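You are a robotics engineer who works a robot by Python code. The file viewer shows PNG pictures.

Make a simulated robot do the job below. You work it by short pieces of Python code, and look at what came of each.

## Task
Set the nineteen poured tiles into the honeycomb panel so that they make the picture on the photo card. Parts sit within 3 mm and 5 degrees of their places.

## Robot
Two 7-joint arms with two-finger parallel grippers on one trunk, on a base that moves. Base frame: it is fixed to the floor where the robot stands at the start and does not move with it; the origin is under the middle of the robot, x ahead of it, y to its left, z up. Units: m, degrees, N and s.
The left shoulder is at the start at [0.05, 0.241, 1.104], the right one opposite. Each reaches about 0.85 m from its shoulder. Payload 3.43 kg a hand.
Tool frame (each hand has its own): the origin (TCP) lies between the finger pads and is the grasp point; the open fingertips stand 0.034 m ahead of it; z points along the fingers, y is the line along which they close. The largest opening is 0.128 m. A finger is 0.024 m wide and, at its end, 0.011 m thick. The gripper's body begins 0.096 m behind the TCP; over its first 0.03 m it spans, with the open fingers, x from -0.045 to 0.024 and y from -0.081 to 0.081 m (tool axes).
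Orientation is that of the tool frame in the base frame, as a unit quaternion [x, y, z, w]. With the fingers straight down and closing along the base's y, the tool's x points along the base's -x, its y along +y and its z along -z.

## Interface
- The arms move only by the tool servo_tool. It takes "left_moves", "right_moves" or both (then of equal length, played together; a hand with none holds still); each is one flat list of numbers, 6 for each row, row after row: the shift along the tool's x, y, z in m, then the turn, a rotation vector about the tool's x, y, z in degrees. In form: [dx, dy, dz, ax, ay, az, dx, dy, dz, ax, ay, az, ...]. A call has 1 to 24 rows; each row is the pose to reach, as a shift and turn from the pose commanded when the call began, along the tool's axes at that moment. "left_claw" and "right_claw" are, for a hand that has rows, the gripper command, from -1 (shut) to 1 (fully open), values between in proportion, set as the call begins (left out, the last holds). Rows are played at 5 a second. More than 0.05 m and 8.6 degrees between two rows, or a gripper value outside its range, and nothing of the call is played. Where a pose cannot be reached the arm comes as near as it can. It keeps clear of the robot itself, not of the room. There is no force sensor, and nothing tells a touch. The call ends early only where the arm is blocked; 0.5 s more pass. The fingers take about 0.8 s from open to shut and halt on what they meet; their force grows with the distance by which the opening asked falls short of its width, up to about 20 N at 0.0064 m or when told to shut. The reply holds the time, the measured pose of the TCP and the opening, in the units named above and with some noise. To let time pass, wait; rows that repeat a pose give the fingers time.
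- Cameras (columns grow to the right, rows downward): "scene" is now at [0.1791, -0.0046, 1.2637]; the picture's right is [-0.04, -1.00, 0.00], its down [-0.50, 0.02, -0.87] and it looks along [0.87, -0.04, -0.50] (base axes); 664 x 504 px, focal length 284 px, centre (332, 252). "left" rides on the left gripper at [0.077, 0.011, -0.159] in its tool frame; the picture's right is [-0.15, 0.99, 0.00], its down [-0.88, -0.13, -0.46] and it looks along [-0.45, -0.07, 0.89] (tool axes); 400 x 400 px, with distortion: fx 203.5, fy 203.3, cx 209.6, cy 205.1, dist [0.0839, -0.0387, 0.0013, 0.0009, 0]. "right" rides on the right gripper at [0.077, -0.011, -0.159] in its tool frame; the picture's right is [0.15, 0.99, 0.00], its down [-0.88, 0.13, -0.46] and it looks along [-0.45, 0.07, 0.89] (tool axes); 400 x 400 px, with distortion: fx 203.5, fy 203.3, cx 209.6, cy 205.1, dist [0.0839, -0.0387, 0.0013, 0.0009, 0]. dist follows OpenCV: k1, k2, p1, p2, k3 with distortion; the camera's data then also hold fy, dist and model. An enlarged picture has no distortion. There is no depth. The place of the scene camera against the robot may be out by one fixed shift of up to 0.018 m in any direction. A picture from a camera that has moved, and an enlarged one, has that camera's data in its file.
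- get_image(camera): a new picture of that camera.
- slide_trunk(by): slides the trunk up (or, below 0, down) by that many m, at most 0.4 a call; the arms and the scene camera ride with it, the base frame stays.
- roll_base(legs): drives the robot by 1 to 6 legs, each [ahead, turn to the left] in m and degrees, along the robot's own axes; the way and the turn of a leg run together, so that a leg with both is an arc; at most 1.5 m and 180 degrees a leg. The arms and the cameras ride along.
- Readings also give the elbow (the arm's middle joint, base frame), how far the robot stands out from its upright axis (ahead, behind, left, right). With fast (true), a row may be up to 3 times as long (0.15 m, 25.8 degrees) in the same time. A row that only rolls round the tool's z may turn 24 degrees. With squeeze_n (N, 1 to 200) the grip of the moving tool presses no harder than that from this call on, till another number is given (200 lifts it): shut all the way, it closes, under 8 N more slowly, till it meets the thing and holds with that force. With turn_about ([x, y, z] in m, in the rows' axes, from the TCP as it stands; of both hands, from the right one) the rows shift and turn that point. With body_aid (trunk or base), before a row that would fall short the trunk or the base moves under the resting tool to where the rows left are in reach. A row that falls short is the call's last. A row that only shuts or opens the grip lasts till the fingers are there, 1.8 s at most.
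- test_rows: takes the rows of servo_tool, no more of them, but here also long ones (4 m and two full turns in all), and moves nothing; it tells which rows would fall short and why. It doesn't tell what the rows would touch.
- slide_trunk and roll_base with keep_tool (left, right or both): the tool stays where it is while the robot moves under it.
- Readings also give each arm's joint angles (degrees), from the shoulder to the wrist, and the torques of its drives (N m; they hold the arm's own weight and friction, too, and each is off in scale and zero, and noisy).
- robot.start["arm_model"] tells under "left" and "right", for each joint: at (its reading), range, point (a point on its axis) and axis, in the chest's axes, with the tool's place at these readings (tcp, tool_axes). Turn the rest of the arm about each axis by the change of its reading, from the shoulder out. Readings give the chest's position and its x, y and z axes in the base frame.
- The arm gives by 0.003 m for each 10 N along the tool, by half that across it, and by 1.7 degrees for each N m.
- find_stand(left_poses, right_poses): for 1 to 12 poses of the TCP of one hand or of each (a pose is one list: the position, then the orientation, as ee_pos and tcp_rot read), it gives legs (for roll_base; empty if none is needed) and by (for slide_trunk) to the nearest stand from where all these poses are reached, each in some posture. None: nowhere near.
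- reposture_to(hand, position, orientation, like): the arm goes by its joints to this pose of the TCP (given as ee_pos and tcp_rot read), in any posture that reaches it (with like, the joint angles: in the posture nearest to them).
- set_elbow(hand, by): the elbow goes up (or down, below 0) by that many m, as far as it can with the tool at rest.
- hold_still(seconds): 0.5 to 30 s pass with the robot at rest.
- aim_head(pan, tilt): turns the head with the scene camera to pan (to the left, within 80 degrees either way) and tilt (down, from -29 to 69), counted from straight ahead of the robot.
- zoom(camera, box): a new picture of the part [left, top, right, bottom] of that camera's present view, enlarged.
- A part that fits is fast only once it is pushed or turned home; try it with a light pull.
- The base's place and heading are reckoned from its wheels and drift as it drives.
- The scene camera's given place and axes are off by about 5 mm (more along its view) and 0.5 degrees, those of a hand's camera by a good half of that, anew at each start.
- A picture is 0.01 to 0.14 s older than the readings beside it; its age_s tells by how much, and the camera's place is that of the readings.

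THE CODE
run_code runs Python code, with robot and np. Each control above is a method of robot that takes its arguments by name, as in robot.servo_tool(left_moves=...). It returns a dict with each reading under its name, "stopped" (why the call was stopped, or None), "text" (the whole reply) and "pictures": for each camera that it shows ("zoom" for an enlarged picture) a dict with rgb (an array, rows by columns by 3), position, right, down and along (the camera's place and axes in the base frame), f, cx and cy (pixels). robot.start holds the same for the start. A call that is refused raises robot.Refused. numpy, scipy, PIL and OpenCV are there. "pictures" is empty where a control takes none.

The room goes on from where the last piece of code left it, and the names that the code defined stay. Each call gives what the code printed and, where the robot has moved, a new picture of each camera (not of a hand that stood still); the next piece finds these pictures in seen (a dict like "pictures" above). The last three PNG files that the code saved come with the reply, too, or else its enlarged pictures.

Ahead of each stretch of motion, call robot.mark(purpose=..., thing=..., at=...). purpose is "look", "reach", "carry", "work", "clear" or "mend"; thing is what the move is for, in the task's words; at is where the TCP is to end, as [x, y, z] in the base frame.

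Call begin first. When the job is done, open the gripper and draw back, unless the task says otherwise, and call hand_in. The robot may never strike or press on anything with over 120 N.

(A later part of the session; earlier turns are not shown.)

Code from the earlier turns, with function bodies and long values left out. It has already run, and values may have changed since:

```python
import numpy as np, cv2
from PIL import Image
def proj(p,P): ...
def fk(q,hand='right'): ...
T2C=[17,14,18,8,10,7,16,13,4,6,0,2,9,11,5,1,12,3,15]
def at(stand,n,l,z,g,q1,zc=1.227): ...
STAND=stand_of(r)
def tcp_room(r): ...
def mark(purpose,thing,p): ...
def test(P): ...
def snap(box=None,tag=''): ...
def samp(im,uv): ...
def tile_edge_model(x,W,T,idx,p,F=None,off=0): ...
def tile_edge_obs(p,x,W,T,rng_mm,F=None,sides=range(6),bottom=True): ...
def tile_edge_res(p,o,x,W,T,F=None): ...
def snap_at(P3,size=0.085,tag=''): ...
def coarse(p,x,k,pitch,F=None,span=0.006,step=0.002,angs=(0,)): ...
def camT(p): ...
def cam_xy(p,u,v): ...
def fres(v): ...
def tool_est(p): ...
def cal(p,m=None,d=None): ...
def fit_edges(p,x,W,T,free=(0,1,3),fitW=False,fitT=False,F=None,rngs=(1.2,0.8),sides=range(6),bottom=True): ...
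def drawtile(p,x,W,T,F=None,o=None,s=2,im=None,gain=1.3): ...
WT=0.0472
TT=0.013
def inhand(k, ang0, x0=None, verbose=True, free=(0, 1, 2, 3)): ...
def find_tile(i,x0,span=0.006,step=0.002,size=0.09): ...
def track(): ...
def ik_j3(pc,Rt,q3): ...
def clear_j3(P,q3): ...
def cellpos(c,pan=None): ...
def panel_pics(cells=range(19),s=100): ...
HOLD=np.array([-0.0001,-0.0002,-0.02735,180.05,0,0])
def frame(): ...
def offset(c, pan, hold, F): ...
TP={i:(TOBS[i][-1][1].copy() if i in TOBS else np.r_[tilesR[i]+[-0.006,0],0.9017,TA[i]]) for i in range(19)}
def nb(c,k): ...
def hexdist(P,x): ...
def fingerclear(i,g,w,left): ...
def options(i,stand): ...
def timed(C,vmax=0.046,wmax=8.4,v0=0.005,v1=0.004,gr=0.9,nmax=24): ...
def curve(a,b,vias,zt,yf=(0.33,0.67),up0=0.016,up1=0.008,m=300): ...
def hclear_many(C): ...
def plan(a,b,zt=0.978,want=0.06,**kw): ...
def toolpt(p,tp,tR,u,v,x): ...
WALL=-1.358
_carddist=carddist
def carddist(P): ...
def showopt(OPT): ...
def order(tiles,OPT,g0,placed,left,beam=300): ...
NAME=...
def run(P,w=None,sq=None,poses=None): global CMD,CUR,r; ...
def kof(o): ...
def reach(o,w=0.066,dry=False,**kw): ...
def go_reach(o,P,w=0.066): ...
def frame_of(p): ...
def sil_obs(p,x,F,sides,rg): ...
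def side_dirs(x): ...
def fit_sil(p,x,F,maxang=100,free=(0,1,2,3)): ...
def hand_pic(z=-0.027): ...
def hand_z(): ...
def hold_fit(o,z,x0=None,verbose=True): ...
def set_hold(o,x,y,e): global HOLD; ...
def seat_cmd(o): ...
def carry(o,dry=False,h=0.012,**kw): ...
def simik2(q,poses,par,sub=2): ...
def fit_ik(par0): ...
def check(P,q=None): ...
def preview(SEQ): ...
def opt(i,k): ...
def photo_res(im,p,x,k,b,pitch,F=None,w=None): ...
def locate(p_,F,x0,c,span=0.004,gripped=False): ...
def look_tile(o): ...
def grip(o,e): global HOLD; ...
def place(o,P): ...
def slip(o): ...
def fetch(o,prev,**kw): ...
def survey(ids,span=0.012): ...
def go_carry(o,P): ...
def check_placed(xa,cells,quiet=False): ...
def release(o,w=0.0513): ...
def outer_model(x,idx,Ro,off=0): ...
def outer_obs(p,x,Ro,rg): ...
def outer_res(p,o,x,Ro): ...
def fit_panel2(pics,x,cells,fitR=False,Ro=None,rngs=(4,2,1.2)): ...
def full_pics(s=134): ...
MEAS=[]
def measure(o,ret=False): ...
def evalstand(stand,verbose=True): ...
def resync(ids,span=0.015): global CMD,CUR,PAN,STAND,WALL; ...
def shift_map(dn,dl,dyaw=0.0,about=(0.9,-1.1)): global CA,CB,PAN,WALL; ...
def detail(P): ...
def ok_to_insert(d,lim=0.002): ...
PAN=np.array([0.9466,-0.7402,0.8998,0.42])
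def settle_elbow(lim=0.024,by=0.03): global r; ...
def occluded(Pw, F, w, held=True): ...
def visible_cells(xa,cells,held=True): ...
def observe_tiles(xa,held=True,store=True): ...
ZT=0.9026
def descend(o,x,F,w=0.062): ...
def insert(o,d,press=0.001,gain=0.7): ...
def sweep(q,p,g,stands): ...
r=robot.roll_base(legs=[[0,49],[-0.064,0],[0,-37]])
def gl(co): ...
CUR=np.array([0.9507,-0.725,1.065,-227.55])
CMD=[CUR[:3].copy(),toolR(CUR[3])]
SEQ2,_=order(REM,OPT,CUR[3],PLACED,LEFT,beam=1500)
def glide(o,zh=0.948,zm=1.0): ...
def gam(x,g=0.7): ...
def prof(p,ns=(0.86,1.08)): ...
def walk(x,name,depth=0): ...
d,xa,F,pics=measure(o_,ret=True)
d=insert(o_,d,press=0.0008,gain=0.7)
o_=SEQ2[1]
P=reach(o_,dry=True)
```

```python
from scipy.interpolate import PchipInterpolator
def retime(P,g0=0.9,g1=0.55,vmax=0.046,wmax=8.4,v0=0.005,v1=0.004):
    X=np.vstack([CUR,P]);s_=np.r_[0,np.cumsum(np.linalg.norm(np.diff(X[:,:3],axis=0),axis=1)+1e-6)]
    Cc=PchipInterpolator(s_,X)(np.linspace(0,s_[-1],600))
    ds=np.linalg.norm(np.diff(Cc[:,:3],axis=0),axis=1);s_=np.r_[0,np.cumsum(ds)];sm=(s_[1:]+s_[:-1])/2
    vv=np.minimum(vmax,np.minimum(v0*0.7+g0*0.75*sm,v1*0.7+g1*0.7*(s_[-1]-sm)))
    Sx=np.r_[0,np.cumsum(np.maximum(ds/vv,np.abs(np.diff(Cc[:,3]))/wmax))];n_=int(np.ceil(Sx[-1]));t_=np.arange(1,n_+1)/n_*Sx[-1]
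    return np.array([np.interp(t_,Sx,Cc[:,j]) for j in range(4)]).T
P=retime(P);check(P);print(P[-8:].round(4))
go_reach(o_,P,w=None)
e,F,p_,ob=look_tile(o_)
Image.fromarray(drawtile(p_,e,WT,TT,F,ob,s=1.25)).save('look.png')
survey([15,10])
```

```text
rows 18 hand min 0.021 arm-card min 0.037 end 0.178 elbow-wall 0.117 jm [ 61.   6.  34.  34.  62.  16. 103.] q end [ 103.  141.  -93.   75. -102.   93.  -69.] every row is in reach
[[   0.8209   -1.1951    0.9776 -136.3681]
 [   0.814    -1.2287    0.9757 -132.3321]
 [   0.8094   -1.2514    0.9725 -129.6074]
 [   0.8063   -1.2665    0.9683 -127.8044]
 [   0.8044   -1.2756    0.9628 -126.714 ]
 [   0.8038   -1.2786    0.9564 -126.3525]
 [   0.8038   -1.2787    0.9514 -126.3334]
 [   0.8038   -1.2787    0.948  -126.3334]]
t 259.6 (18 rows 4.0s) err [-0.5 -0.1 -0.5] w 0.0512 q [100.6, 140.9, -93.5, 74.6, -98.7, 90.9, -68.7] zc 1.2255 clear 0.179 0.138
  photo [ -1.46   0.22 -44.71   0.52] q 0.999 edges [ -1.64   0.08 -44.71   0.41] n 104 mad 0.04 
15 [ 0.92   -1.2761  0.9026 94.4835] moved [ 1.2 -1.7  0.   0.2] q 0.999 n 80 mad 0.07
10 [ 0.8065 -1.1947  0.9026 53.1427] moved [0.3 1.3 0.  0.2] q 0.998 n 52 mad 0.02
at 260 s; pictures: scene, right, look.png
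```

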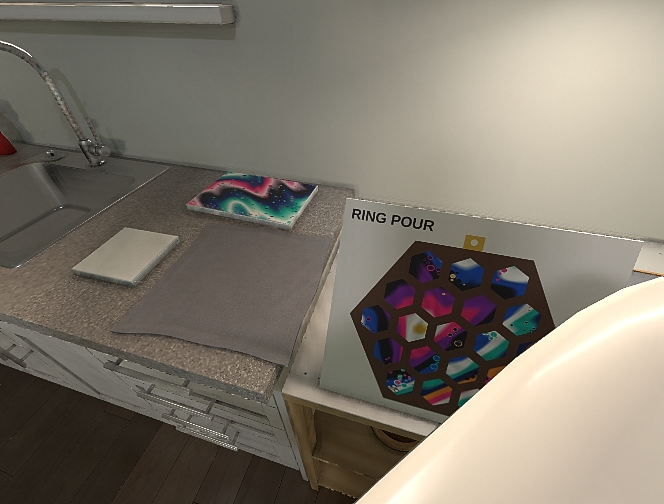

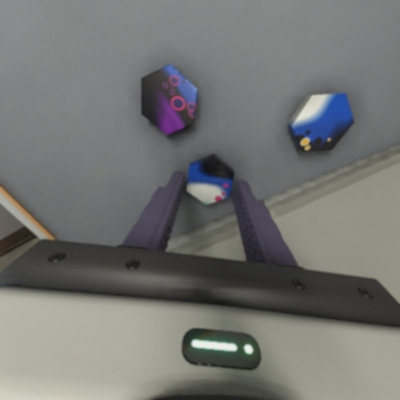

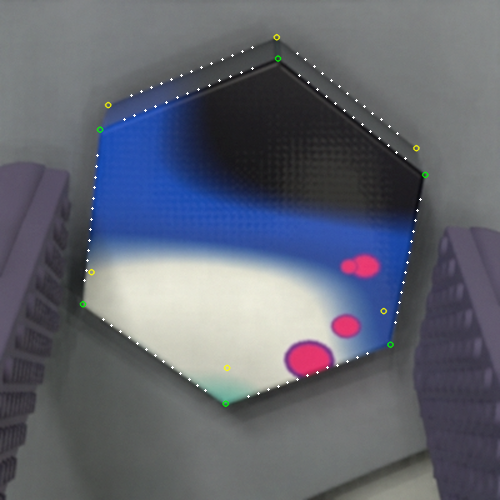

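```python
e=descend(o_,e,F);grip(o_,e)
P=carry(o_,dry=True)
detail(P)
```

```text
t 261.0 (5 rows 1.4s) err [-1.4  0.1 -0.2] w 0.062 q [102.0, 140.9, -96.4, 74.2, -99.1, 88.7, -69.1] zc 1.2255 clear 0.178 0.139
  photo [ -0.37   0.5  -25.92  -0.01] q 0.999 edges [ -0.44   0.41 -25.92  -0.09] n 104 mad 0.03 
t 262.2 (1 rows 1.2s) err [-1.4  0.1 -0.3] w 0.0465 q [102.0, 140.9, -96.4, 74.2, -99.1, 88.7, -69.1] zc 1.2255 clear 0.178 0.139
  photo [ -0.32   0.01 -25.92  -0.08] q 0.999 edges [ -0.38  -0.13 -25.92  -0.02] n 78 mad 0.04 
 HOLD [ -0.38  -0.13 -25.92   0.1 ]
rows 21 hand min 0.022 arm-card min 0.019 end 0.019 elbow-wall 0.115 jm [68.  6. 44. 50. 65. 21. 25.] q end [  91.   69. -103.   52.  -83.   81. -147.] every row is in reach
[[   0.805   -1.277    0.935 -125.926    0.022    0.179  101.594  140.888  -95.935]
 [   0.805   -1.277    0.944 -125.922    0.022    0.179  100.575  140.856  -94.532]
 [   0.809   -1.269    0.961 -123.747    0.032    0.179   99.005  140.458  -92.422]
 [   0.824   -1.241    0.974 -116.32     0.066    0.177   98.013  138.956  -91.179]
 [   0.84    -1.21     0.979 -107.93     0.098    0.173   97.846  136.658  -91.054]
 [   0.857   -1.178    0.981  -99.539    0.13     0.168   98.004  133.796  -91.477]
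 [   0.873   -1.147    0.982  -91.149    0.152    0.161   98.309  130.425  -92.264]
 [   0.89    -1.115    0.982  -82.758    0.138    0.152   98.64   126.581  -93.225]
 [   0.907   -1.084    0.982  -74.367    0.13     0.138   98.942  122.303  -94.253]
 [   0.923   -1.052    0.982  -65.977    0.127    0.123   99.192  117.639  -95.332]
 [   0.94    -1.021    0.982  -57.666    0.13     0.111   99.362  112.672  -96.43 ]
 [   0.956   -0.989    0.982  -49.275    0.137    0.099   99.42   107.325  -97.533]
 [   0.973   -0.958    0.982  -40.885    0.146    0.084   99.329  101.702  -98.585]
 [   0.99    -0.926    0.982  -32.494    0.158    0.066   99.054   95.817  -99.536]
 [   1.006   -0.894    0.982  -24.104    0.171    0.05    98.545   89.663 -100.358]
 [   1.023   -0.862    0.98   -15.713    0.187    0.037   97.651   83.193 -101.07 ]
 [   1.04    -0.831    0.976   -7.337    0.205    0.027   96.168   76.305 -101.636]
 [   1.051   -0.809    0.969   -1.588    0.218    0.024   94.394   71.126 -101.966]
 [   1.055   -0.801    0.959    0.46     0.223    0.022   92.798   69.006 -102.219]
 [   1.055   -0.801    0.952    0.48     0.223    0.02    91.878   68.808 -102.444]
 [   1.055   -0.801    0.948    0.48     0.223    0.019   91.416   68.7   -102.616]]
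at 262 s; pictures: scene, right, hold.png
```

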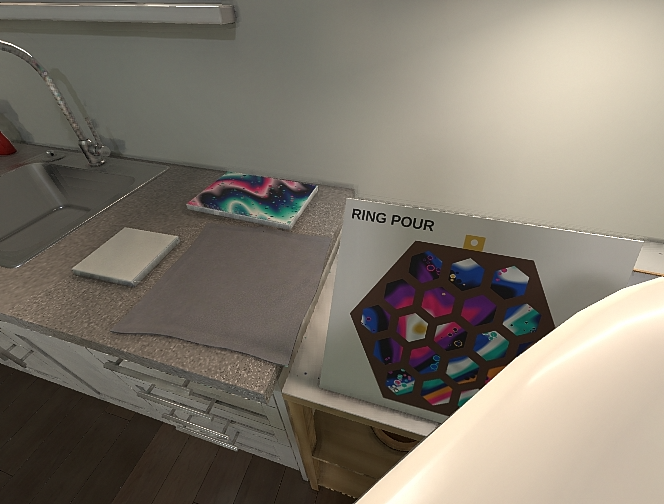

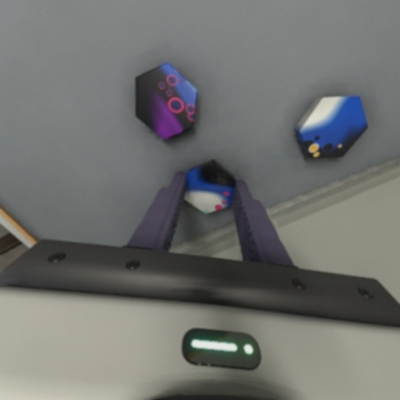

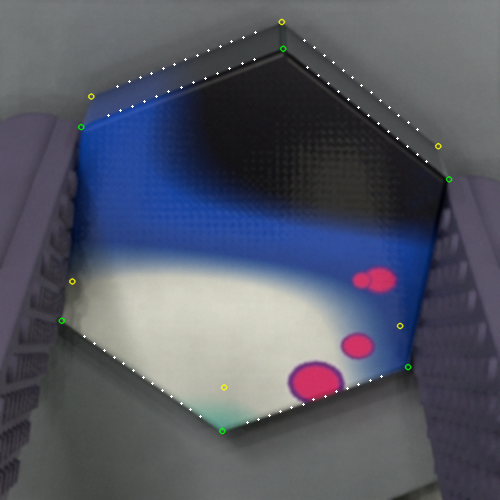

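```python
def elbow_opts(P,q1s=(108,114,120,126,132)):
    q0=np.array(r['right_joint angles']);e0=fk(q0)[2][3]
    for q1 in q1s:
        a_=at(STAND,*CUR,q1)
        if a_ is None: print(q1,None);continue
        q=a_[0].copy();q[6]+=360*np.round((q0[6]-q[6])/360)
        print('rise %.3f'%(fk(q)[2][3]-e0)[2],q.round(0),end=' ');check(P,q)
elbow_opts(P)
```

```text
rise -0.023 [ 108.  141.  -94.   74. -105.   93.  -70.] rows 21 hand min 0.022 arm-card min 0.023 end 0.023 elbow-wall 0.119 jm [63.  6. 40. 50. 59. 17. 25.] q end [  94.   68. -107.   52.  -80.   80. -147.] 
rise -0.045 [ 114.  142.  -91.   74. -112.   98.  -72.] rows 21 hand min 0.022 arm-card min 0.026 end 0.026 elbow-wall 0.124 jm [57.  6. 35. 50. 53. 12. 25.] q end [  97.   68. -112.   52.  -78.   79. -147.] 
rise -0.065 [ 120.  142.  -89.   74. -119.  102.  -74.] rows 21 hand min 0.022 arm-card min 0.030 end 0.030 elbow-wall 0.131 jm [51.  6. 29. 50. 46.  8. 25.] q end [ 100.   68. -117.   52.  -76.   78. -147.] 
rise -0.084 [ 126.  141.  -86.   74. -125.  106.  -76.] rows 21 hand min 0.022 arm-card min 0.034 end 0.034 elbow-wall 0.140 jm [45.  6. 23. 50. 39.  3. 24.] q end [ 103.   67. -122.   52.  -73.   77. -148.] 
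rise -0.101 [ 132.  141.  -84.   74. -133.  110.  -80.] rows 21 hand min 0.022 arm-card min 0.039 end 0.039 elbow-wall 0.150 jm [38.  6. 17. 50. 32. -1. 24.] q end [ 105.   66. -128.   52.  -70.   75. -148.]
at 262 s; pictures: none, as the robot has not moved
```

```python
mark('carry',NAME[o_['i']],seat_cmd(o_))
r=robot.set_elbow(hand='right',by=-0.07);print(r['right_joint angles'],r['stopped'],((tcp_room(r)[0]-CMD[0])*1e3).round(1),r['right_grip_width'],r['chest position'])
slip(o_)
P=carry(o_,dry=True);detail(P)
```

```text
[123.8, 141.1, -87.0, 73.7, -122.8, 105.1, -75.5] None [-1.2 -0.3 -1. ] 0.0465 [0.6896, -0.4264, 1.2254]
 far edges vs hold [0.08 0.03] 26
rows 21 hand min 0.022 arm-card min 0.033 end 0.033 elbow-wall 0.137 jm [47.  6. 25. 50. 42.  5. 24.] q end [ 101.   67. -120.   52.  -74.   77. -148.] every row is in reach
[[   0.805   -1.277    0.935 -125.926    0.022    0.165  123.132  141.265  -86.638]
 [   0.805   -1.277    0.944 -125.922    0.022    0.166  121.952  140.868  -85.588]
 [   0.809   -1.269    0.961 -123.747    0.032    0.165  120.603  139.996  -84.454]
 [   0.824   -1.241    0.974 -116.32     0.066    0.162  120.391  138.451  -85.445]
 [   0.84    -1.21     0.979 -107.93     0.098    0.157  120.848  136.479  -87.751]
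 [   0.857   -1.178    0.981  -99.539    0.13     0.152  121.425  134.096  -90.599]
 [   0.873   -1.147    0.982  -91.149    0.152    0.145  121.985  131.264  -93.807]
 [   0.89    -1.115    0.982  -82.758    0.138    0.136  122.443  127.924  -97.196]
 [   0.907   -1.084    0.982  -74.367    0.13     0.123  122.76   124.049 -100.666]
 [   0.923   -1.052    0.982  -65.977    0.127    0.109  122.91   119.643 -104.192]
 [   0.94    -1.021    0.982  -57.666    0.13     0.098  122.837  114.741 -107.706]
 [   0.956   -0.989    0.982  -49.275    0.137    0.088  122.451  109.227 -111.223]
 [   0.973   -0.958    0.982  -40.885    0.146    0.074  121.59   103.171 -114.554]
 [   0.99    -0.926    0.982  -32.494    0.158    0.061  120.067   96.603 -117.481]
 [   1.006   -0.894    0.982  -24.104    0.171    0.051  117.716   89.619 -119.734]
 [   1.023   -0.862    0.98   -15.713    0.187    0.043  114.406   82.355 -121.132]
 [   1.04    -0.831    0.976   -7.337    0.205    0.04   110.078   74.894 -121.595]
 [   1.051   -0.809    0.969   -1.588    0.218    0.038  106.076   69.544 -121.276]
 [   1.055   -0.801    0.959    0.46     0.223    0.036  103.444   67.441 -120.909]
 [   1.055   -0.801    0.952    0.48     0.223    0.034  102.213   67.281 -120.682]
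 [   1.055   -0.801    0.948    0.48     0.223    0.033  101.486   67.21  -120.438]]
at 263 s; pictures: scene, 1197_zoom.png
```

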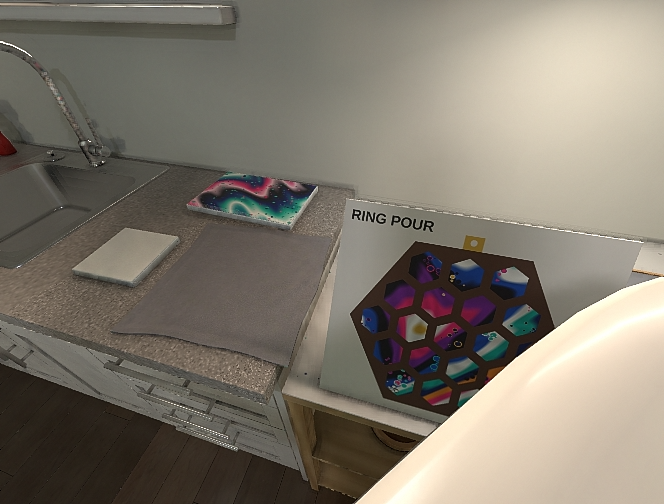

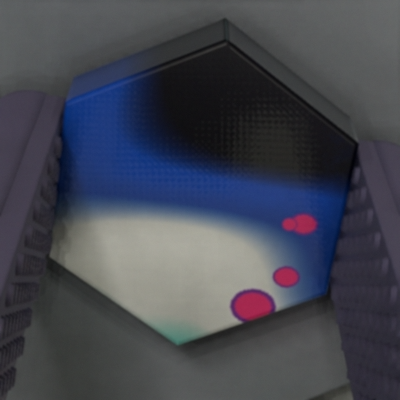

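```python
go_carry(o_,P)
d,xa,F,pics=measure(o_,ret=True)
slip(o_)
observe_tiles(xa)
print(ok_to_insert(d))
```

```text
t 267.8 (21 rows 4.4s) err [-0.5  0.4 -0.9] w 0.0465 q [92.8, 68.5, -105.1, 52.2, -81.4, 80.7, -146.6] zc 1.2279 clear 0.021 0.371
 panel [ 0.9451 -0.7415  0.8999  0.6051] n 50 [32 24  0  0  7 35] mad 0.033 cam err [-1.6  0.3 -1.2]
 to seat mm [ -0.06  -1.45 -12.27] turn -0.05 tilt [-0.01 -0.17]
 far edges vs hold [0.14 0.05] 26
 tiles 4:(-0.4,-0.4,-0.2) 5:(-0.1,0.0,0.5) 9:(0.2,0.5,-0.0)
True
at 268 s; pictures: scene, right, 1217_zoom.png, 1219_zoom.png, 1221_zoom.png
```

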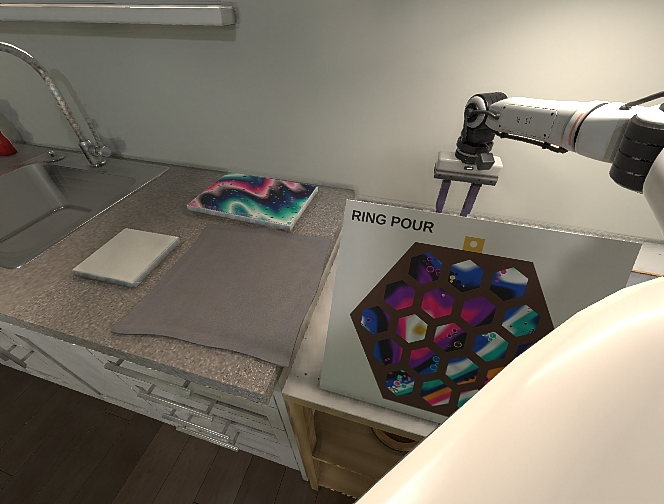

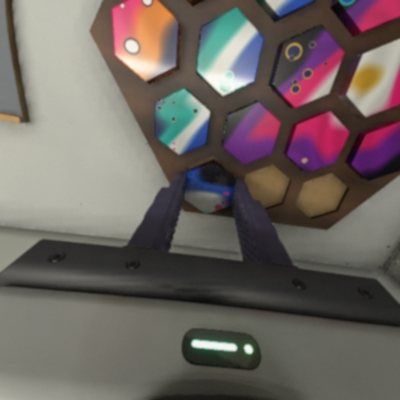

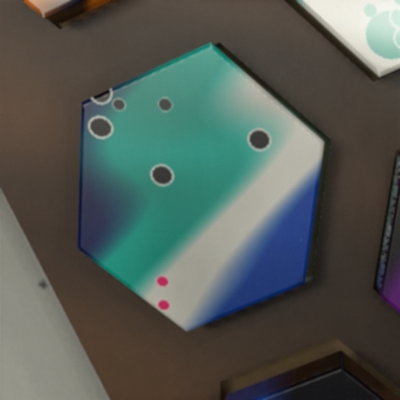

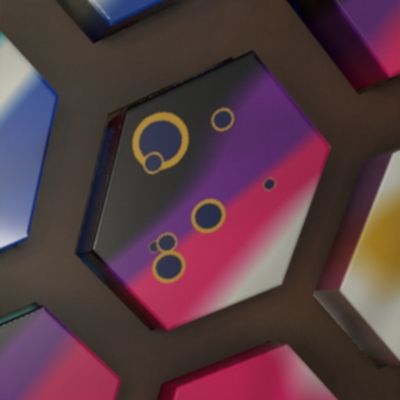

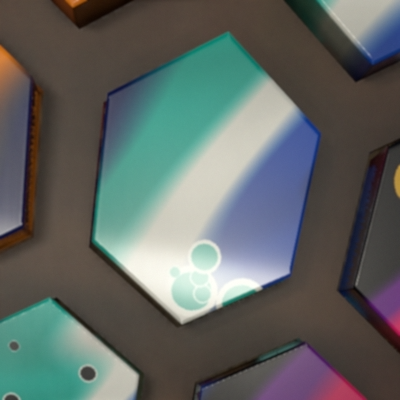

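```python
settle_elbow(lim=0.024,by=0.03)
d,xa,F,pics=measure(o_,ret=True);slip(o_);print(ok_to_insert(d))
if ok_to_insert(d):
    d=insert(o_,d,press=0.0008,gain=0.7);print('h',(frame_of(MEAS[-1][1][0])[0][2]-MEAS[-1][0][2])*1e3+HOLD[2]*1e3)
```

```text
elbow raised [107.6, 65.3, -131.8, 52.1, -67.7, 74.7, -148.4] (np.float64(0.04218166390144496), np.float64(0.3812985288818382)) None
 panel [ 0.945  -0.7415  0.8998  0.6146] n 52 [31 24  0  0  7 35] mad 0.030 cam err [-1.6  0.5 -0.8]
 to seat mm [ -0.14  -1.66 -12.73] turn -0.01 tilt [ 0.06 -0.22]
 far edges vs hold [0.12 0.06] 26
True
t 270.4 (5 rows 1.3s) err [-0.5 -0.3  1. ] w 0.0465 q [103.3, 66.5, -125.7, 52.1, -70.8, 75.0, -148.1] zc 1.2221 clear 0.035 0.377
 panel [ 0.9453 -0.7399  0.9004  0.5843] n 51 [35 21  0  0  5 36] mad 0.031 cam err [-1.4  1.   1.4]
 to seat mm [-0.07  0.77 -0.77] turn -0.02 tilt [-0.13 -0.18]
 far edges vs hold [0.15 0.06] 26
h 9.275784691771815
at 270 s; pictures: scene, right, seat.png
```

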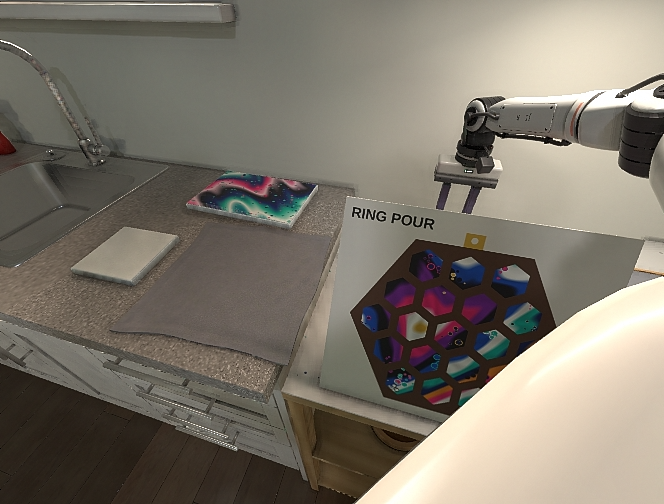

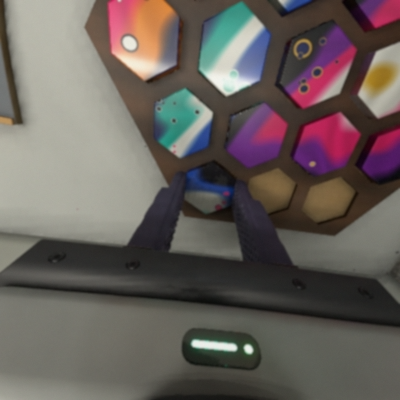

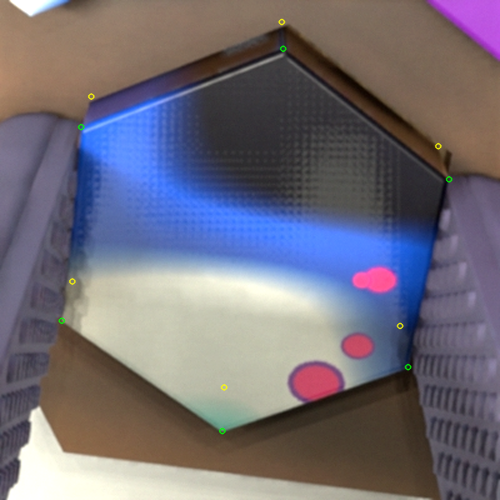

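```python
release(o_)
PAN[:]=[0.9452,-0.7408,0.8999,0.6]
prev=o_;o_=SEQ2[2];print(o_)
P=retime(reach(o_,dry=True),g1=0.65);check(P);detail(P)
```

```text
t 271.6 (1 rows 1.2s) err [-1.8  0.1  0.9] w 0.0513 q [103.2, 66.4, -125.7, 52.1, -70.9, 75.0, -148.0] zc 1.2221 clear 0.035 0.378
 far edges vs hold [ 0.71 -0.09] 26
{'i': 15, 'k': 3, 'ja': np.float64(-116.56018058476809), 'jb': np.float64(33.57906063939447), 'ca': np.float64(0.03375589808782231), 'cb': np.float64(0.2731202127586285), 'ga': np.float64(-85.70474365750755), 'gb': np.float64(-179.41999999999996), 'nn': 1, 'fc': 0.05}
rows 17 hand min 0.032 arm-card min 0.034 end 0.111 elbow-wall 0.159 jm [46. 30. 22. 39. 49. 14. 24.] q end [ 118.  116.  -95.   41. -113.   94. -119.] every row is in reach
rows 19 hand min 0.032 arm-card min 0.034 end 0.112 elbow-wall 0.159 jm [46. 30. 22. 39. 50. 14. 24.] q end [ 117.  116.  -95.   41. -112.   94. -119.] every row is in reach
[[   1.055   -0.803    0.939    0.469    0.224    0.034  102.757   66.508 -125.328]
 [   1.055   -0.803    0.948    0.469    0.223    0.036  103.969   66.827 -124.962]
 [   1.053   -0.811    0.962   -1.021    0.22     0.039  106.797   68.831 -124.768]
 [   1.044   -0.84     0.971   -6.319    0.21     0.04   111.247   74.688 -124.83 ]
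 [   1.032   -0.882    0.976  -13.903    0.196    0.044  116.086   82.583 -124.286]
 [   1.02    -0.924    0.978  -21.53     0.185    0.051  119.904   90.137 -122.495]
 [   1.008   -0.966    0.978  -29.162    0.175    0.061  122.481   97.106 -119.404]
 [   0.996   -1.008    0.978  -36.794    0.169    0.073  123.762  103.159 -115.303]
 [   0.984   -1.05     0.978  -44.424    0.169    0.085  123.947  108.131 -110.752]
 [   0.972   -1.092    0.978  -52.074    0.177    0.095  123.366  112.009 -106.176]
 [   0.96    -1.135    0.978  -59.744    0.169    0.103  122.265  114.827 -101.765]
 [   0.948   -1.177    0.978  -67.418    0.131    0.11   120.758  116.594  -97.573]
 [   0.937   -1.217    0.977  -74.761    0.091    0.113  118.969  117.236  -93.893]
 [   0.929   -1.245    0.974  -79.839    0.064    0.114  117.522  116.944  -91.877]
 [   0.924   -1.263    0.969  -83.048    0.046    0.114  116.615  116.417  -91.198]
 [   0.921   -1.273    0.963  -84.914    0.035    0.113  116.313  115.996  -91.584]
 [   0.92    -1.276    0.956  -85.476    0.032    0.112  116.652  115.944  -92.917]
 [   0.92    -1.276    0.951  -85.517    0.032    0.112  116.926  116.028  -94.133]
 [   0.92    -1.276    0.948  -85.517    0.032    0.112  116.959  116.079  -94.986]]
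at 272 s; pictures: scene, right, 1247_zoom.png
```

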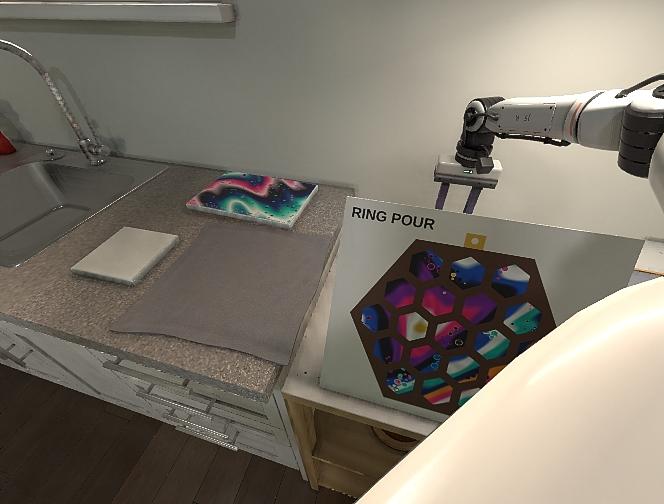

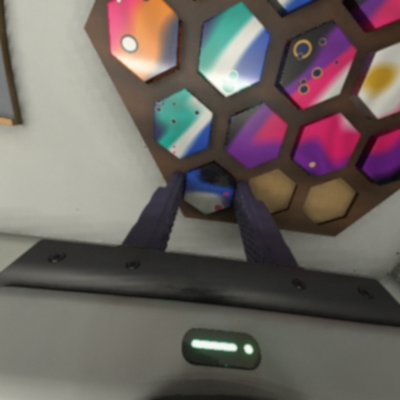

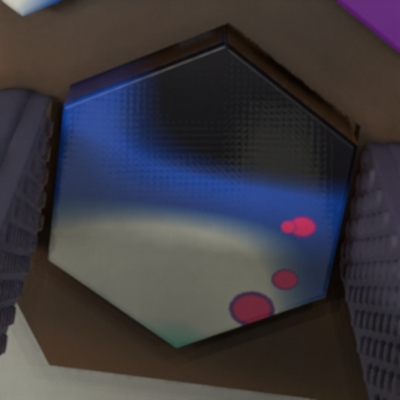

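```python
go_reach(o_,P,w=0.062)
e,F,p_,ob=look_tile(o_)
Image.fromarray(drawtile(p_,e,WT,TT,F,ob,s=1.25)).save('look.png')
```

```text
t 275.8 (19 rows 4.2s) err [ 0.9  0.5 -1.2] w 0.0621 q [117.6, 115.5, -95.5, 40.4, -112.5, 93.8, -119.1] zc 1.2255 clear 0.110 0.185
  photo [   1.28   -0.23  -43.76 -180.48] q 0.999 edges [   1.12   -0.1   -43.76 -180.34] n 104 mad 0.04
at 276 s; pictures: scene, right, look.png
```

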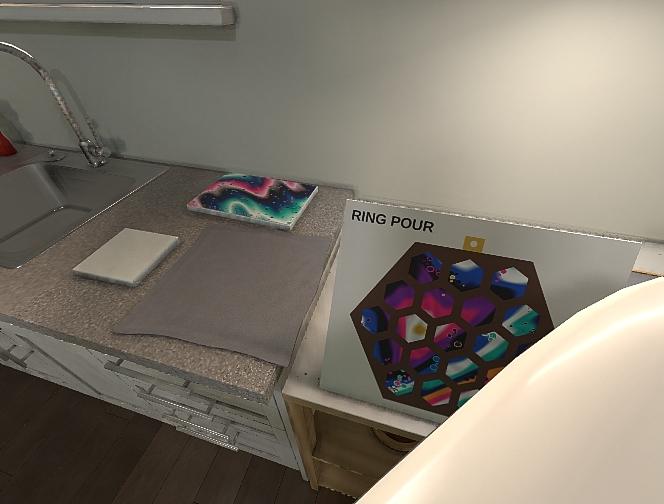

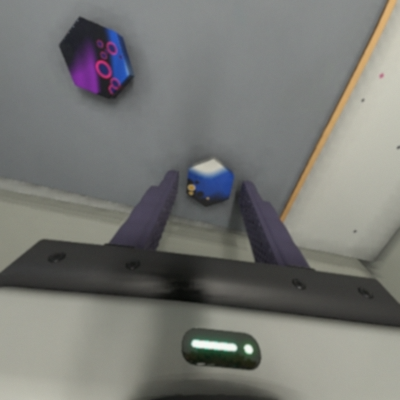

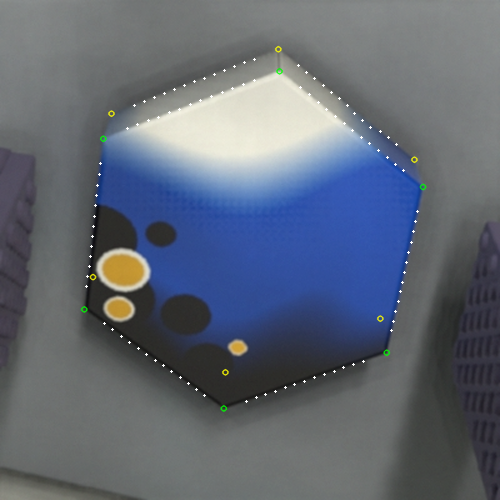

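```python
e=descend(o_,e,F);grip(o_,e)
P=carry(o_,dry=True)
detail(P)
```

```text
t 277.2 (5 rows 1.4s) err [-1.3 -0.9 -1.9] w 0.0621 q [119.6, 115.7, -99.2, 38.9, -111.6, 91.5, -119.3] zc 1.2255 clear 0.108 0.186
  photo [  -0.9     0.66  -26.28 -179.94] q 0.999 edges [  -1.      0.72  -26.28 -179.83] n 104 mad 0.07 
t 278.5 (1 rows 1.3s) err [-0.5  1.8 -0.2] w 0.0465 q [119.5, 115.9, -99.1, 39.5, -111.6, 91.6, -119.0] zc 1.2255 clear 0.109 0.186
  photo [   0.07   -0.22  -26.28 -180.08] q 0.999 edges [  -0.05   -0.16  -26.28 -179.95] n 78 mad 0.06 
 HOLD [  -0.05   -0.2   -26.28 -179.9 ]
rows 19 hand min 0.031 arm-card min 0.033 end 0.033 elbow-wall 0.156 jm [49. 29. 26. 38. 53. 14. 53.] q end [  99.   58. -120.   47.  -71.   77.   36.] every row is in reach
[[   0.92    -1.277    0.935  -85.855    0.031    0.111  118.074  116.076  -97.909]
 [   0.92    -1.277    0.945  -85.855    0.031    0.112  116.17   115.924  -96.081]
 [   0.922   -1.269    0.96   -87.253    0.039    0.115  113.923  116.258  -93.418]
 [   0.929   -1.239    0.973  -92.669    0.069    0.119  113.849  117.4    -92.836]
 [   0.939   -1.196    0.979 -100.337    0.112    0.117  115.645  117.531  -94.809]
 [   0.95    -1.153    0.982 -108.086    0.155    0.112  117.708  116.399  -98.005]
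 [   0.96    -1.11     0.982 -115.847    0.197    0.104  119.543  114.26  -101.916]
 [   0.971   -1.067    0.982 -123.61     0.204    0.095  120.863  111.102 -106.126]
 [   0.981   -1.023    0.982 -131.378    0.194    0.084  121.447  106.898 -110.389]
 [   0.991   -0.98     0.982 -139.164    0.201    0.071  121.065  101.629 -114.382]
 [   1.003   -0.937    0.982 -146.391    0.217    0.059  119.539   95.277 -117.699]
 [   1.014   -0.894    0.982 -153.649    0.234    0.049  116.947   88.126 -119.96 ]
 [   1.025   -0.851    0.982 -160.907    0.248    0.042  113.653   80.505 -121.092]
 [   1.036   -0.808    0.98  -168.16     0.26     0.041  109.839   72.542 -121.418]
 [   1.046   -0.769    0.976 -174.689    0.269    0.042  105.753   64.965 -121.231]
 [   1.052   -0.748    0.968 -178.281    0.273    0.039  102.722   60.437 -120.897]
 [   1.054   -0.74     0.959 -179.496    0.274    0.036  100.67    58.707 -120.669]
 [   1.054   -0.74     0.952 -179.5      0.274    0.034   99.68    58.562 -120.556]
 [   1.054   -0.74     0.948 -179.5      0.274    0.033   99.12    58.481 -120.456]]
at 279 s; pictures: scene, right, hold.png
```

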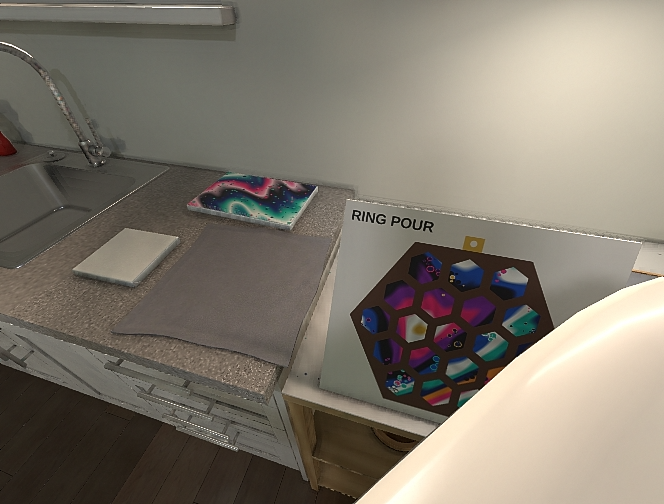

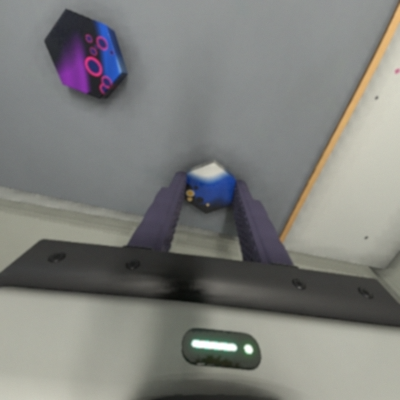

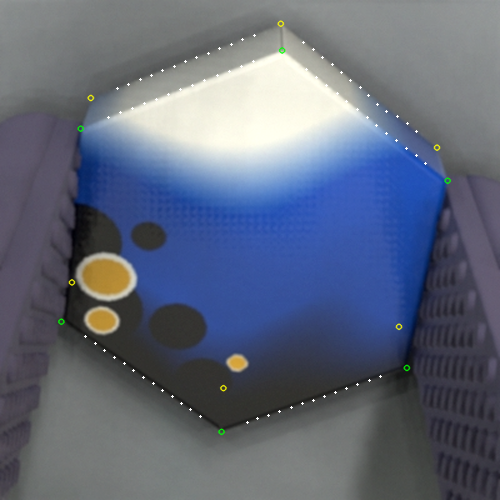

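```python
f1=cal(snap([300,180,400,280]));im=cv2.resize(gam(f1['rgb']),None,fx=2,fy=2,interpolation=cv2.INTER_CUBIC)
for n_,col in ((1.16,(255,0,0)),(1.18,(255,255,0)),(1.20,(0,255,0)),(1.22,(0,255,255))):
    for u in proj(f1,np.c_[np.full(40,n_),np.linspace(-1.36,-1.0,40),np.full(40,0.883)])*2:
        if np.abs(u).max()<3000: cv2.circle(im,(int(u[0]),int(u[1])),2,col,-1)
Image.fromarray(im).save('wall.png')
pp=MEAS[-1][1][0];print([ (q['rgb'].shape,round(q['f'])) for q in MEAS[-1][1]])
im=cv2.resize(gam(pp['rgb']),None,fx=2,fy=2,interpolation=cv2.INTER_CUBIC)
pp=[q for q in MEAS[-1][1] if 0<proj(q,np.array([1.18,-0.95,0.883]))[0][0]<400 and 0<proj(q,np.array([1.18,-0.95,0.883]))[0][1]<400][0]
im=cv2.resize(gam(pp['rgb']),None,fx=2,fy=2,interpolation=cv2.INTER_CUBIC)
for n_,col in ((1.16,(255,0,0)),(1.18,(255,255,0)),(1.20,(0,255,0)),(1.22,(0,255,255))):
    for u in proj(pp,np.c_[np.full(40,n_),np.linspace(-1.2,-0.6,40),np.full(40,0.883)])*2:
        if np.abs(u).max()<3000: cv2.circle(im,(int(u[0]),int(u[1])),2,col,-1)
Image.fromarray(im).save('wall2.png')
```

```text
[((400, 400, 3), 595), ((400, 400, 3), 617), ((400, 400, 3), 614), ((400, 400, 3), 617), ((400, 400, 3), 612), ((400, 400, 3), 615)]
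at 279 s; pictures: wall.png, wall2.png
```

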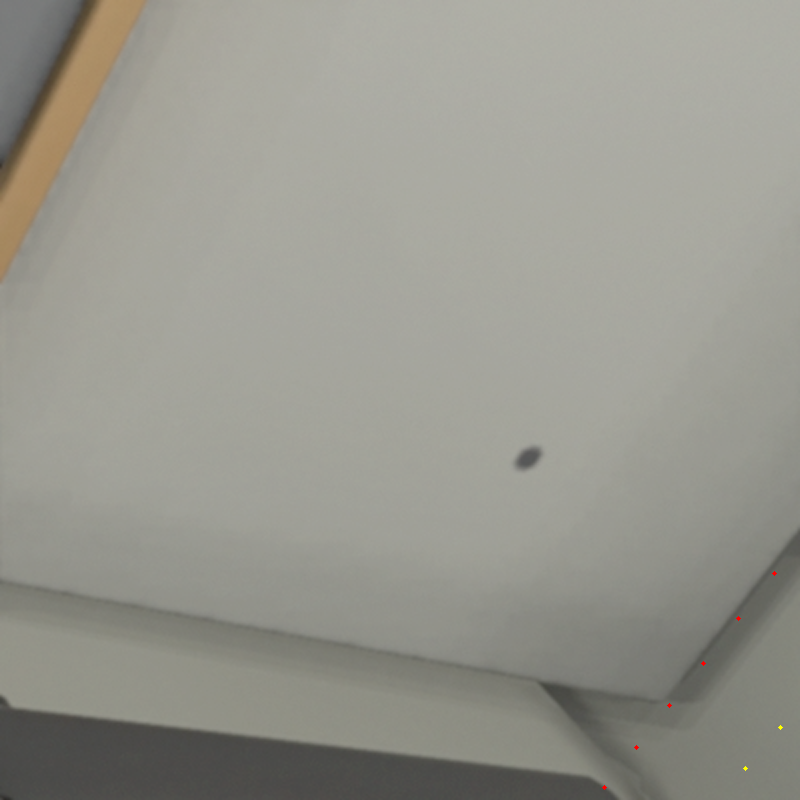

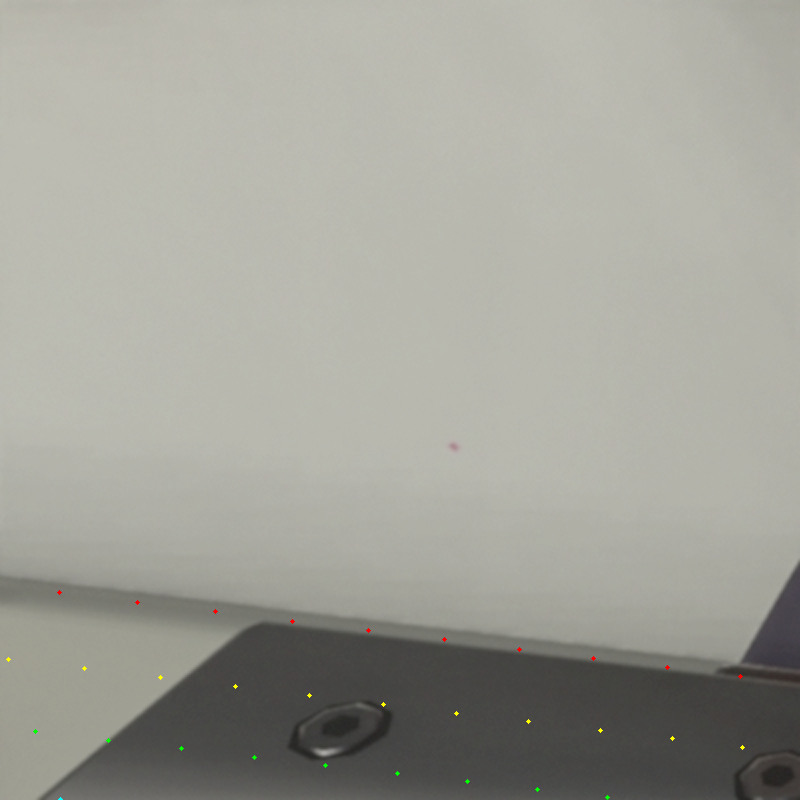

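```python
BACK=1.157
def carddist(P): return np.minimum(np.minimum(_carddist(P),P[:,1]-WALL),BACK-P[:,0])
TP15_OLD=TP[15].copy();TP[15][1]+=0.03
OPT={i:options(i,STAND) for i in (15,10)};showopt(OPT)
TP[15]=TP15_OLD.copy()
print(CUR,HOLD)
tg=CUR+[0,0.03,0,0]
P1=np.array([CUR+[0,0.003,0.003,0],CUR+[0,0.015,0.005,0],CUR+[0,0.026,0.003,0],tg+[0,0,0.0008,0],tg]);check(P1)
P2=np.array([tg+[0,0,0,a_] for a_ in (-12,-32,-50,-60)]);print(hclear_many(P2))
```

```text
10> 0  |-306    0 j 127 -152 c63 55 f45 |-246 -299 j  67  147 c66 36 f50 |-186 -239 j   7   87 c95 27 f50 |-126 -179 j -52   27 c99  2 f45 | -66 -119 j-112  -32 c99 36 f50 |  -6  -59 j-172  -92 c95 36 f50
15> 1  |-265    0 j  70 -146 c 9 54 f50 |-205 -299 j  10  153 c42 35 f50 |-145 -239 j -49   93 c44 26 f50 | -85 -179 j-109   33 c62  2 f50 | -25 -119 j-169  -26 c42 35 f50 |-325  -59 j 130  -86 c29 35 f50
[  0.9199  -1.2772   0.9305 -85.8546] [  -0.0001   -0.0002   -0.0263 -179.9       0.        0.    ]
rows 5 hand min 0.034 arm-card min 0.112 end 0.121 elbow-wall 0.155 jm [52. 27. 47. 39. 53. 22. 54.] q end [ 118.  120. -100.   51. -109.   92. -111.] every row is in reach
[0.0613 0.0584 0.0468 0.043 ]
at 279 s; pictures: scene
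```

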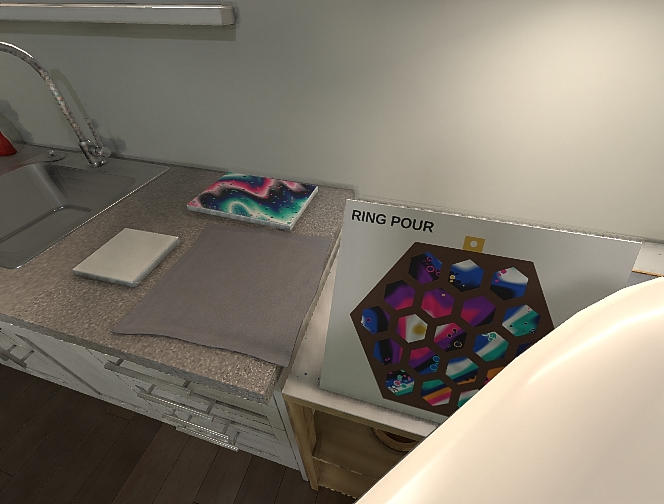

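```python
mark('mend',NAME[15],tg)
run(P1)
run([CUR],w=0.068)
p_,F=hand_pic();x,e,ob,dd=locate(p_,F,np.array([0,0,ZT-hand_z(),-180,0,0]),T2C[15],span=0.003)
assert np.abs(e[:2]).max()<0.003 and r['right_grip_width']>0.066
dv=F[1]@np.array([e[0],e[1],0]);print(dv)
P2=np.array([CUR+[dv[0]*f_,dv[1]*f_,0,a_] for a_,f_ in ((-12,0),(-32,0),(-50,0),(-60,0))])
print(test(P2))
run(P2)
o_=opt(15,2)
p_,F=hand_pic();x,e,ob,dd=locate(p_,F,np.array([0,0,ZT-hand_z(),-120,0,0]),T2C[15],span=0.003)
Image.fromarray(drawtile(p_,e,WT,TT,F,ob,s=1.25)).save('look.png')
```

```text
t 279.8 (5 rows 1.3s) err [ 0.7 -0.6 -0.9] w 0.0465 q [120.1, 119.5, -99.2, 50.9, -112.1, 94.4, -111.4] zc 1.2232 clear 0.118 0.179
t 280.6 (1 rows 0.8s) err [ 0.7 -0.6 -0.9] w 0.0684 q [120.1, 119.5, -99.2, 50.9, -112.1, 94.4, -111.5] zc 1.2232 clear 0.118 0.179
  photo [  -0.06   -0.24  -26.68 -180.02] q 1.000 edges [  -0.1    -0.21  -26.68 -179.8 ] n 104 mad 0.11 
[-0.0002  0.0001  0.    ]
every row is in reach
t 281.8 (4 rows 1.2s) err [ 0.3 -0.9 -0.6] w 0.0684 q [125.6, 120.0, -98.5, 50.7, -117.6, 96.4, -52.4] zc 1.2257 clear 0.114 0.184
  photo [  -0.36   -0.11  -26.87 -119.7 ] q 0.995 edges [  -0.61   -0.    -26.87 -119.18] n 90 mad 0.14
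at 282 s; pictures: scene, right, look.png
```

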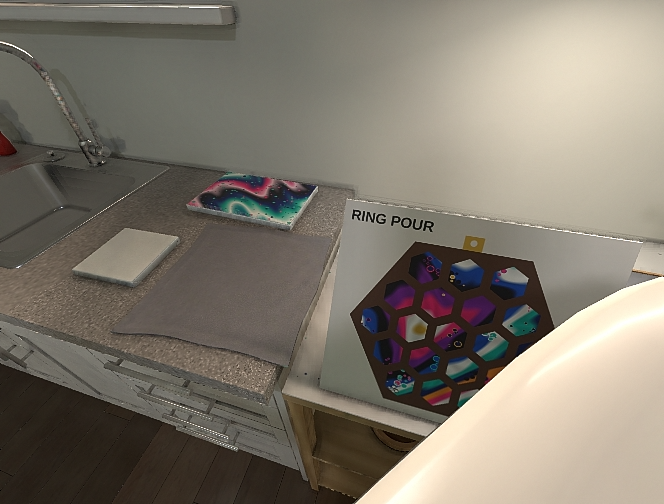

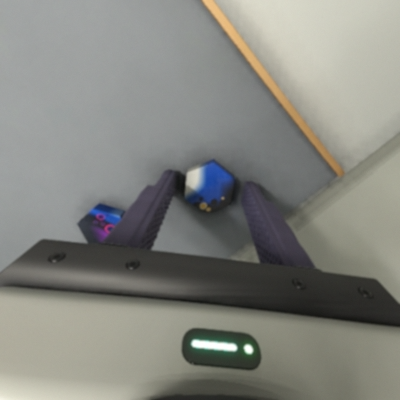

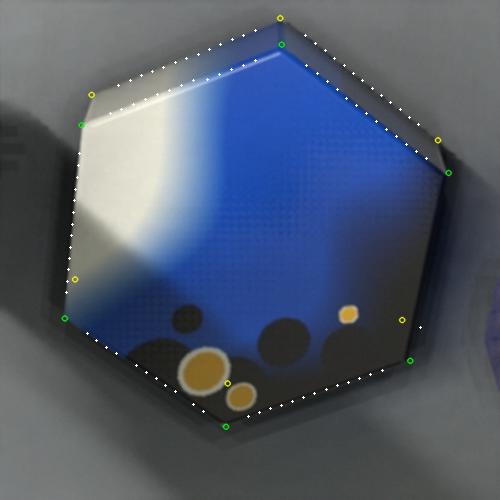

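```python
grip(o_,e)
P=carry(o_,dry=True)
detail(P)
```

```text
t 283.3 (1 rows 1.5s) err [-0.3  0.7 -0.8] w 0.0465 q [125.5, 120.0, -98.5, 50.7, -117.5, 96.4, -52.8] zc 1.2257 clear 0.114 0.184
  photo [  -0.58   -0.17  -26.87 -119.94] q 0.986 edges [  -0.83    0.06  -26.87 -120.14] n 74 mad 0.14 
 HOLD [  -0.61   -0.17  -26.87 -119.9 ]
rows 19 hand min 0.026 arm-card min 0.042 end 0.042 elbow-wall 0.158 jm [36. 27. 13. 45. 47. 10. 77.] q end [ 104.   57. -131.   47.  -63.   74.   95.] every row is in reach
[[   0.92    -1.247    0.935 -145.855    0.043    0.115  124.461  120.244  -97.767]
 [   0.92    -1.247    0.944 -145.855    0.043    0.116  123.029  119.934  -96.215]
 [   0.921   -1.242    0.961 -146.74     0.048    0.117  121.298  119.57   -93.753]
 [   0.927   -1.214    0.977 -151.45     0.075    0.117  121.754  119.613  -93.417]
 [   0.937   -1.171    0.982 -158.63     0.118    0.113  124.522  119.237  -96.718]
 [   0.946   -1.127    0.982 -165.99     0.11     0.107  127.426  118.109 -101.363]
 [   0.952   -1.084    0.982 -173.72     0.102    0.099  129.965  116.418 -106.292]
 [   0.957   -1.04     0.982 -181.753    0.097    0.091  132.032  114.044 -111.434]
 [   0.96    -0.997    0.982 -189.849    0.091    0.082  133.431  110.894 -116.574]
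 [   0.961   -0.955    0.982 -197.945    0.089    0.072  133.994  106.826 -121.519]
 [   0.965   -0.913    0.982 -206.042    0.087    0.062  133.457  101.027 -126.373]
 [   0.973   -0.871    0.982 -214.138    0.082    0.053  131.191   93.012 -130.654]
 [   0.989   -0.83     0.982 -222.128    0.072    0.049  126.643   83.114 -133.308]
 [   1.013   -0.792    0.982 -229.329    0.055    0.052  120.28    72.744 -133.849]
 [   1.037   -0.761    0.978 -235.391    0.038    0.054  113.212   63.624 -133.063]
 [   1.05    -0.744    0.97  -238.62     0.028    0.05   108.112   58.511 -132.166]
 [   1.053   -0.74     0.959 -239.498    0.026    0.045  105.414   56.908 -131.692]
 [   1.053   -0.74     0.952 -239.5      0.026    0.043  104.38    56.791 -131.499]
 [   1.053   -0.74     0.949 -239.5      0.026    0.042  103.79    56.731 -131.342]]
at 283 s; pictures: scene, right, hold.png
```

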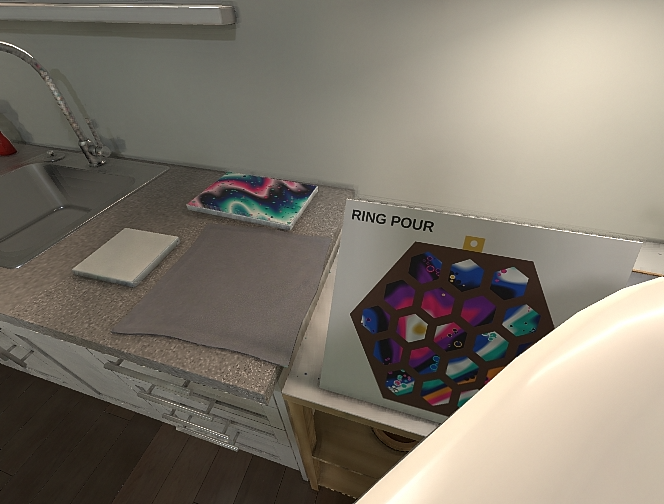

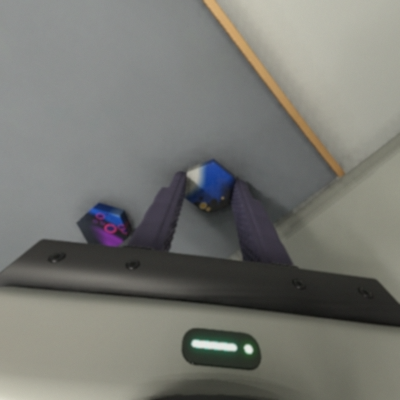

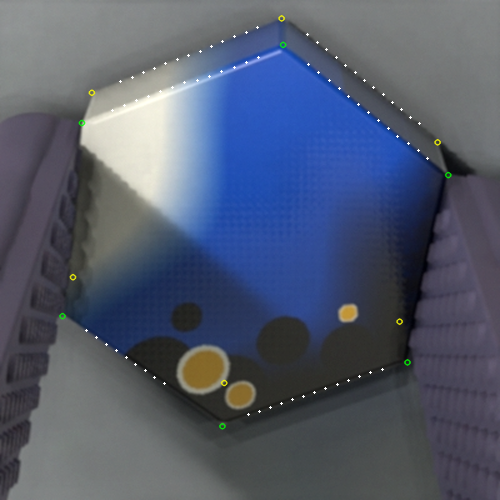

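```python
go_carry(o_,P)
d,xa,F,pics=measure(o_,ret=True)
slip(o_)
observe_tiles(xa)
print(ok_to_insert(d))
```

```text
t 287.5 (19 rows 4.2s) err [-0.6  1.1  0.7] w 0.0466 q [97.8, 58.5, -117.3, 46.6, -72.3, 78.2, 95.9] zc 1.2257 clear 0.030 0.422
 panel [ 0.9467 -0.7405  0.8996  0.5269] n 15 [ 0  1  0  0  0 42] mad 0.014 cam err [-0.   0.9 -1. ]
 to seat mm [  0.54  -0.37 -12.81] turn 0.11 tilt [ 0.38 -0.15]
 far edges vs hold [-0.75 -0.61] 18
 tiles 6:(-0.3,-0.5,-0.0) 10:(-0.0,0.7,-0.0)
True
at 288 s; pictures: scene, right, 1303_zoom.png, 1305_zoom.png, 1307_zoom.png
```

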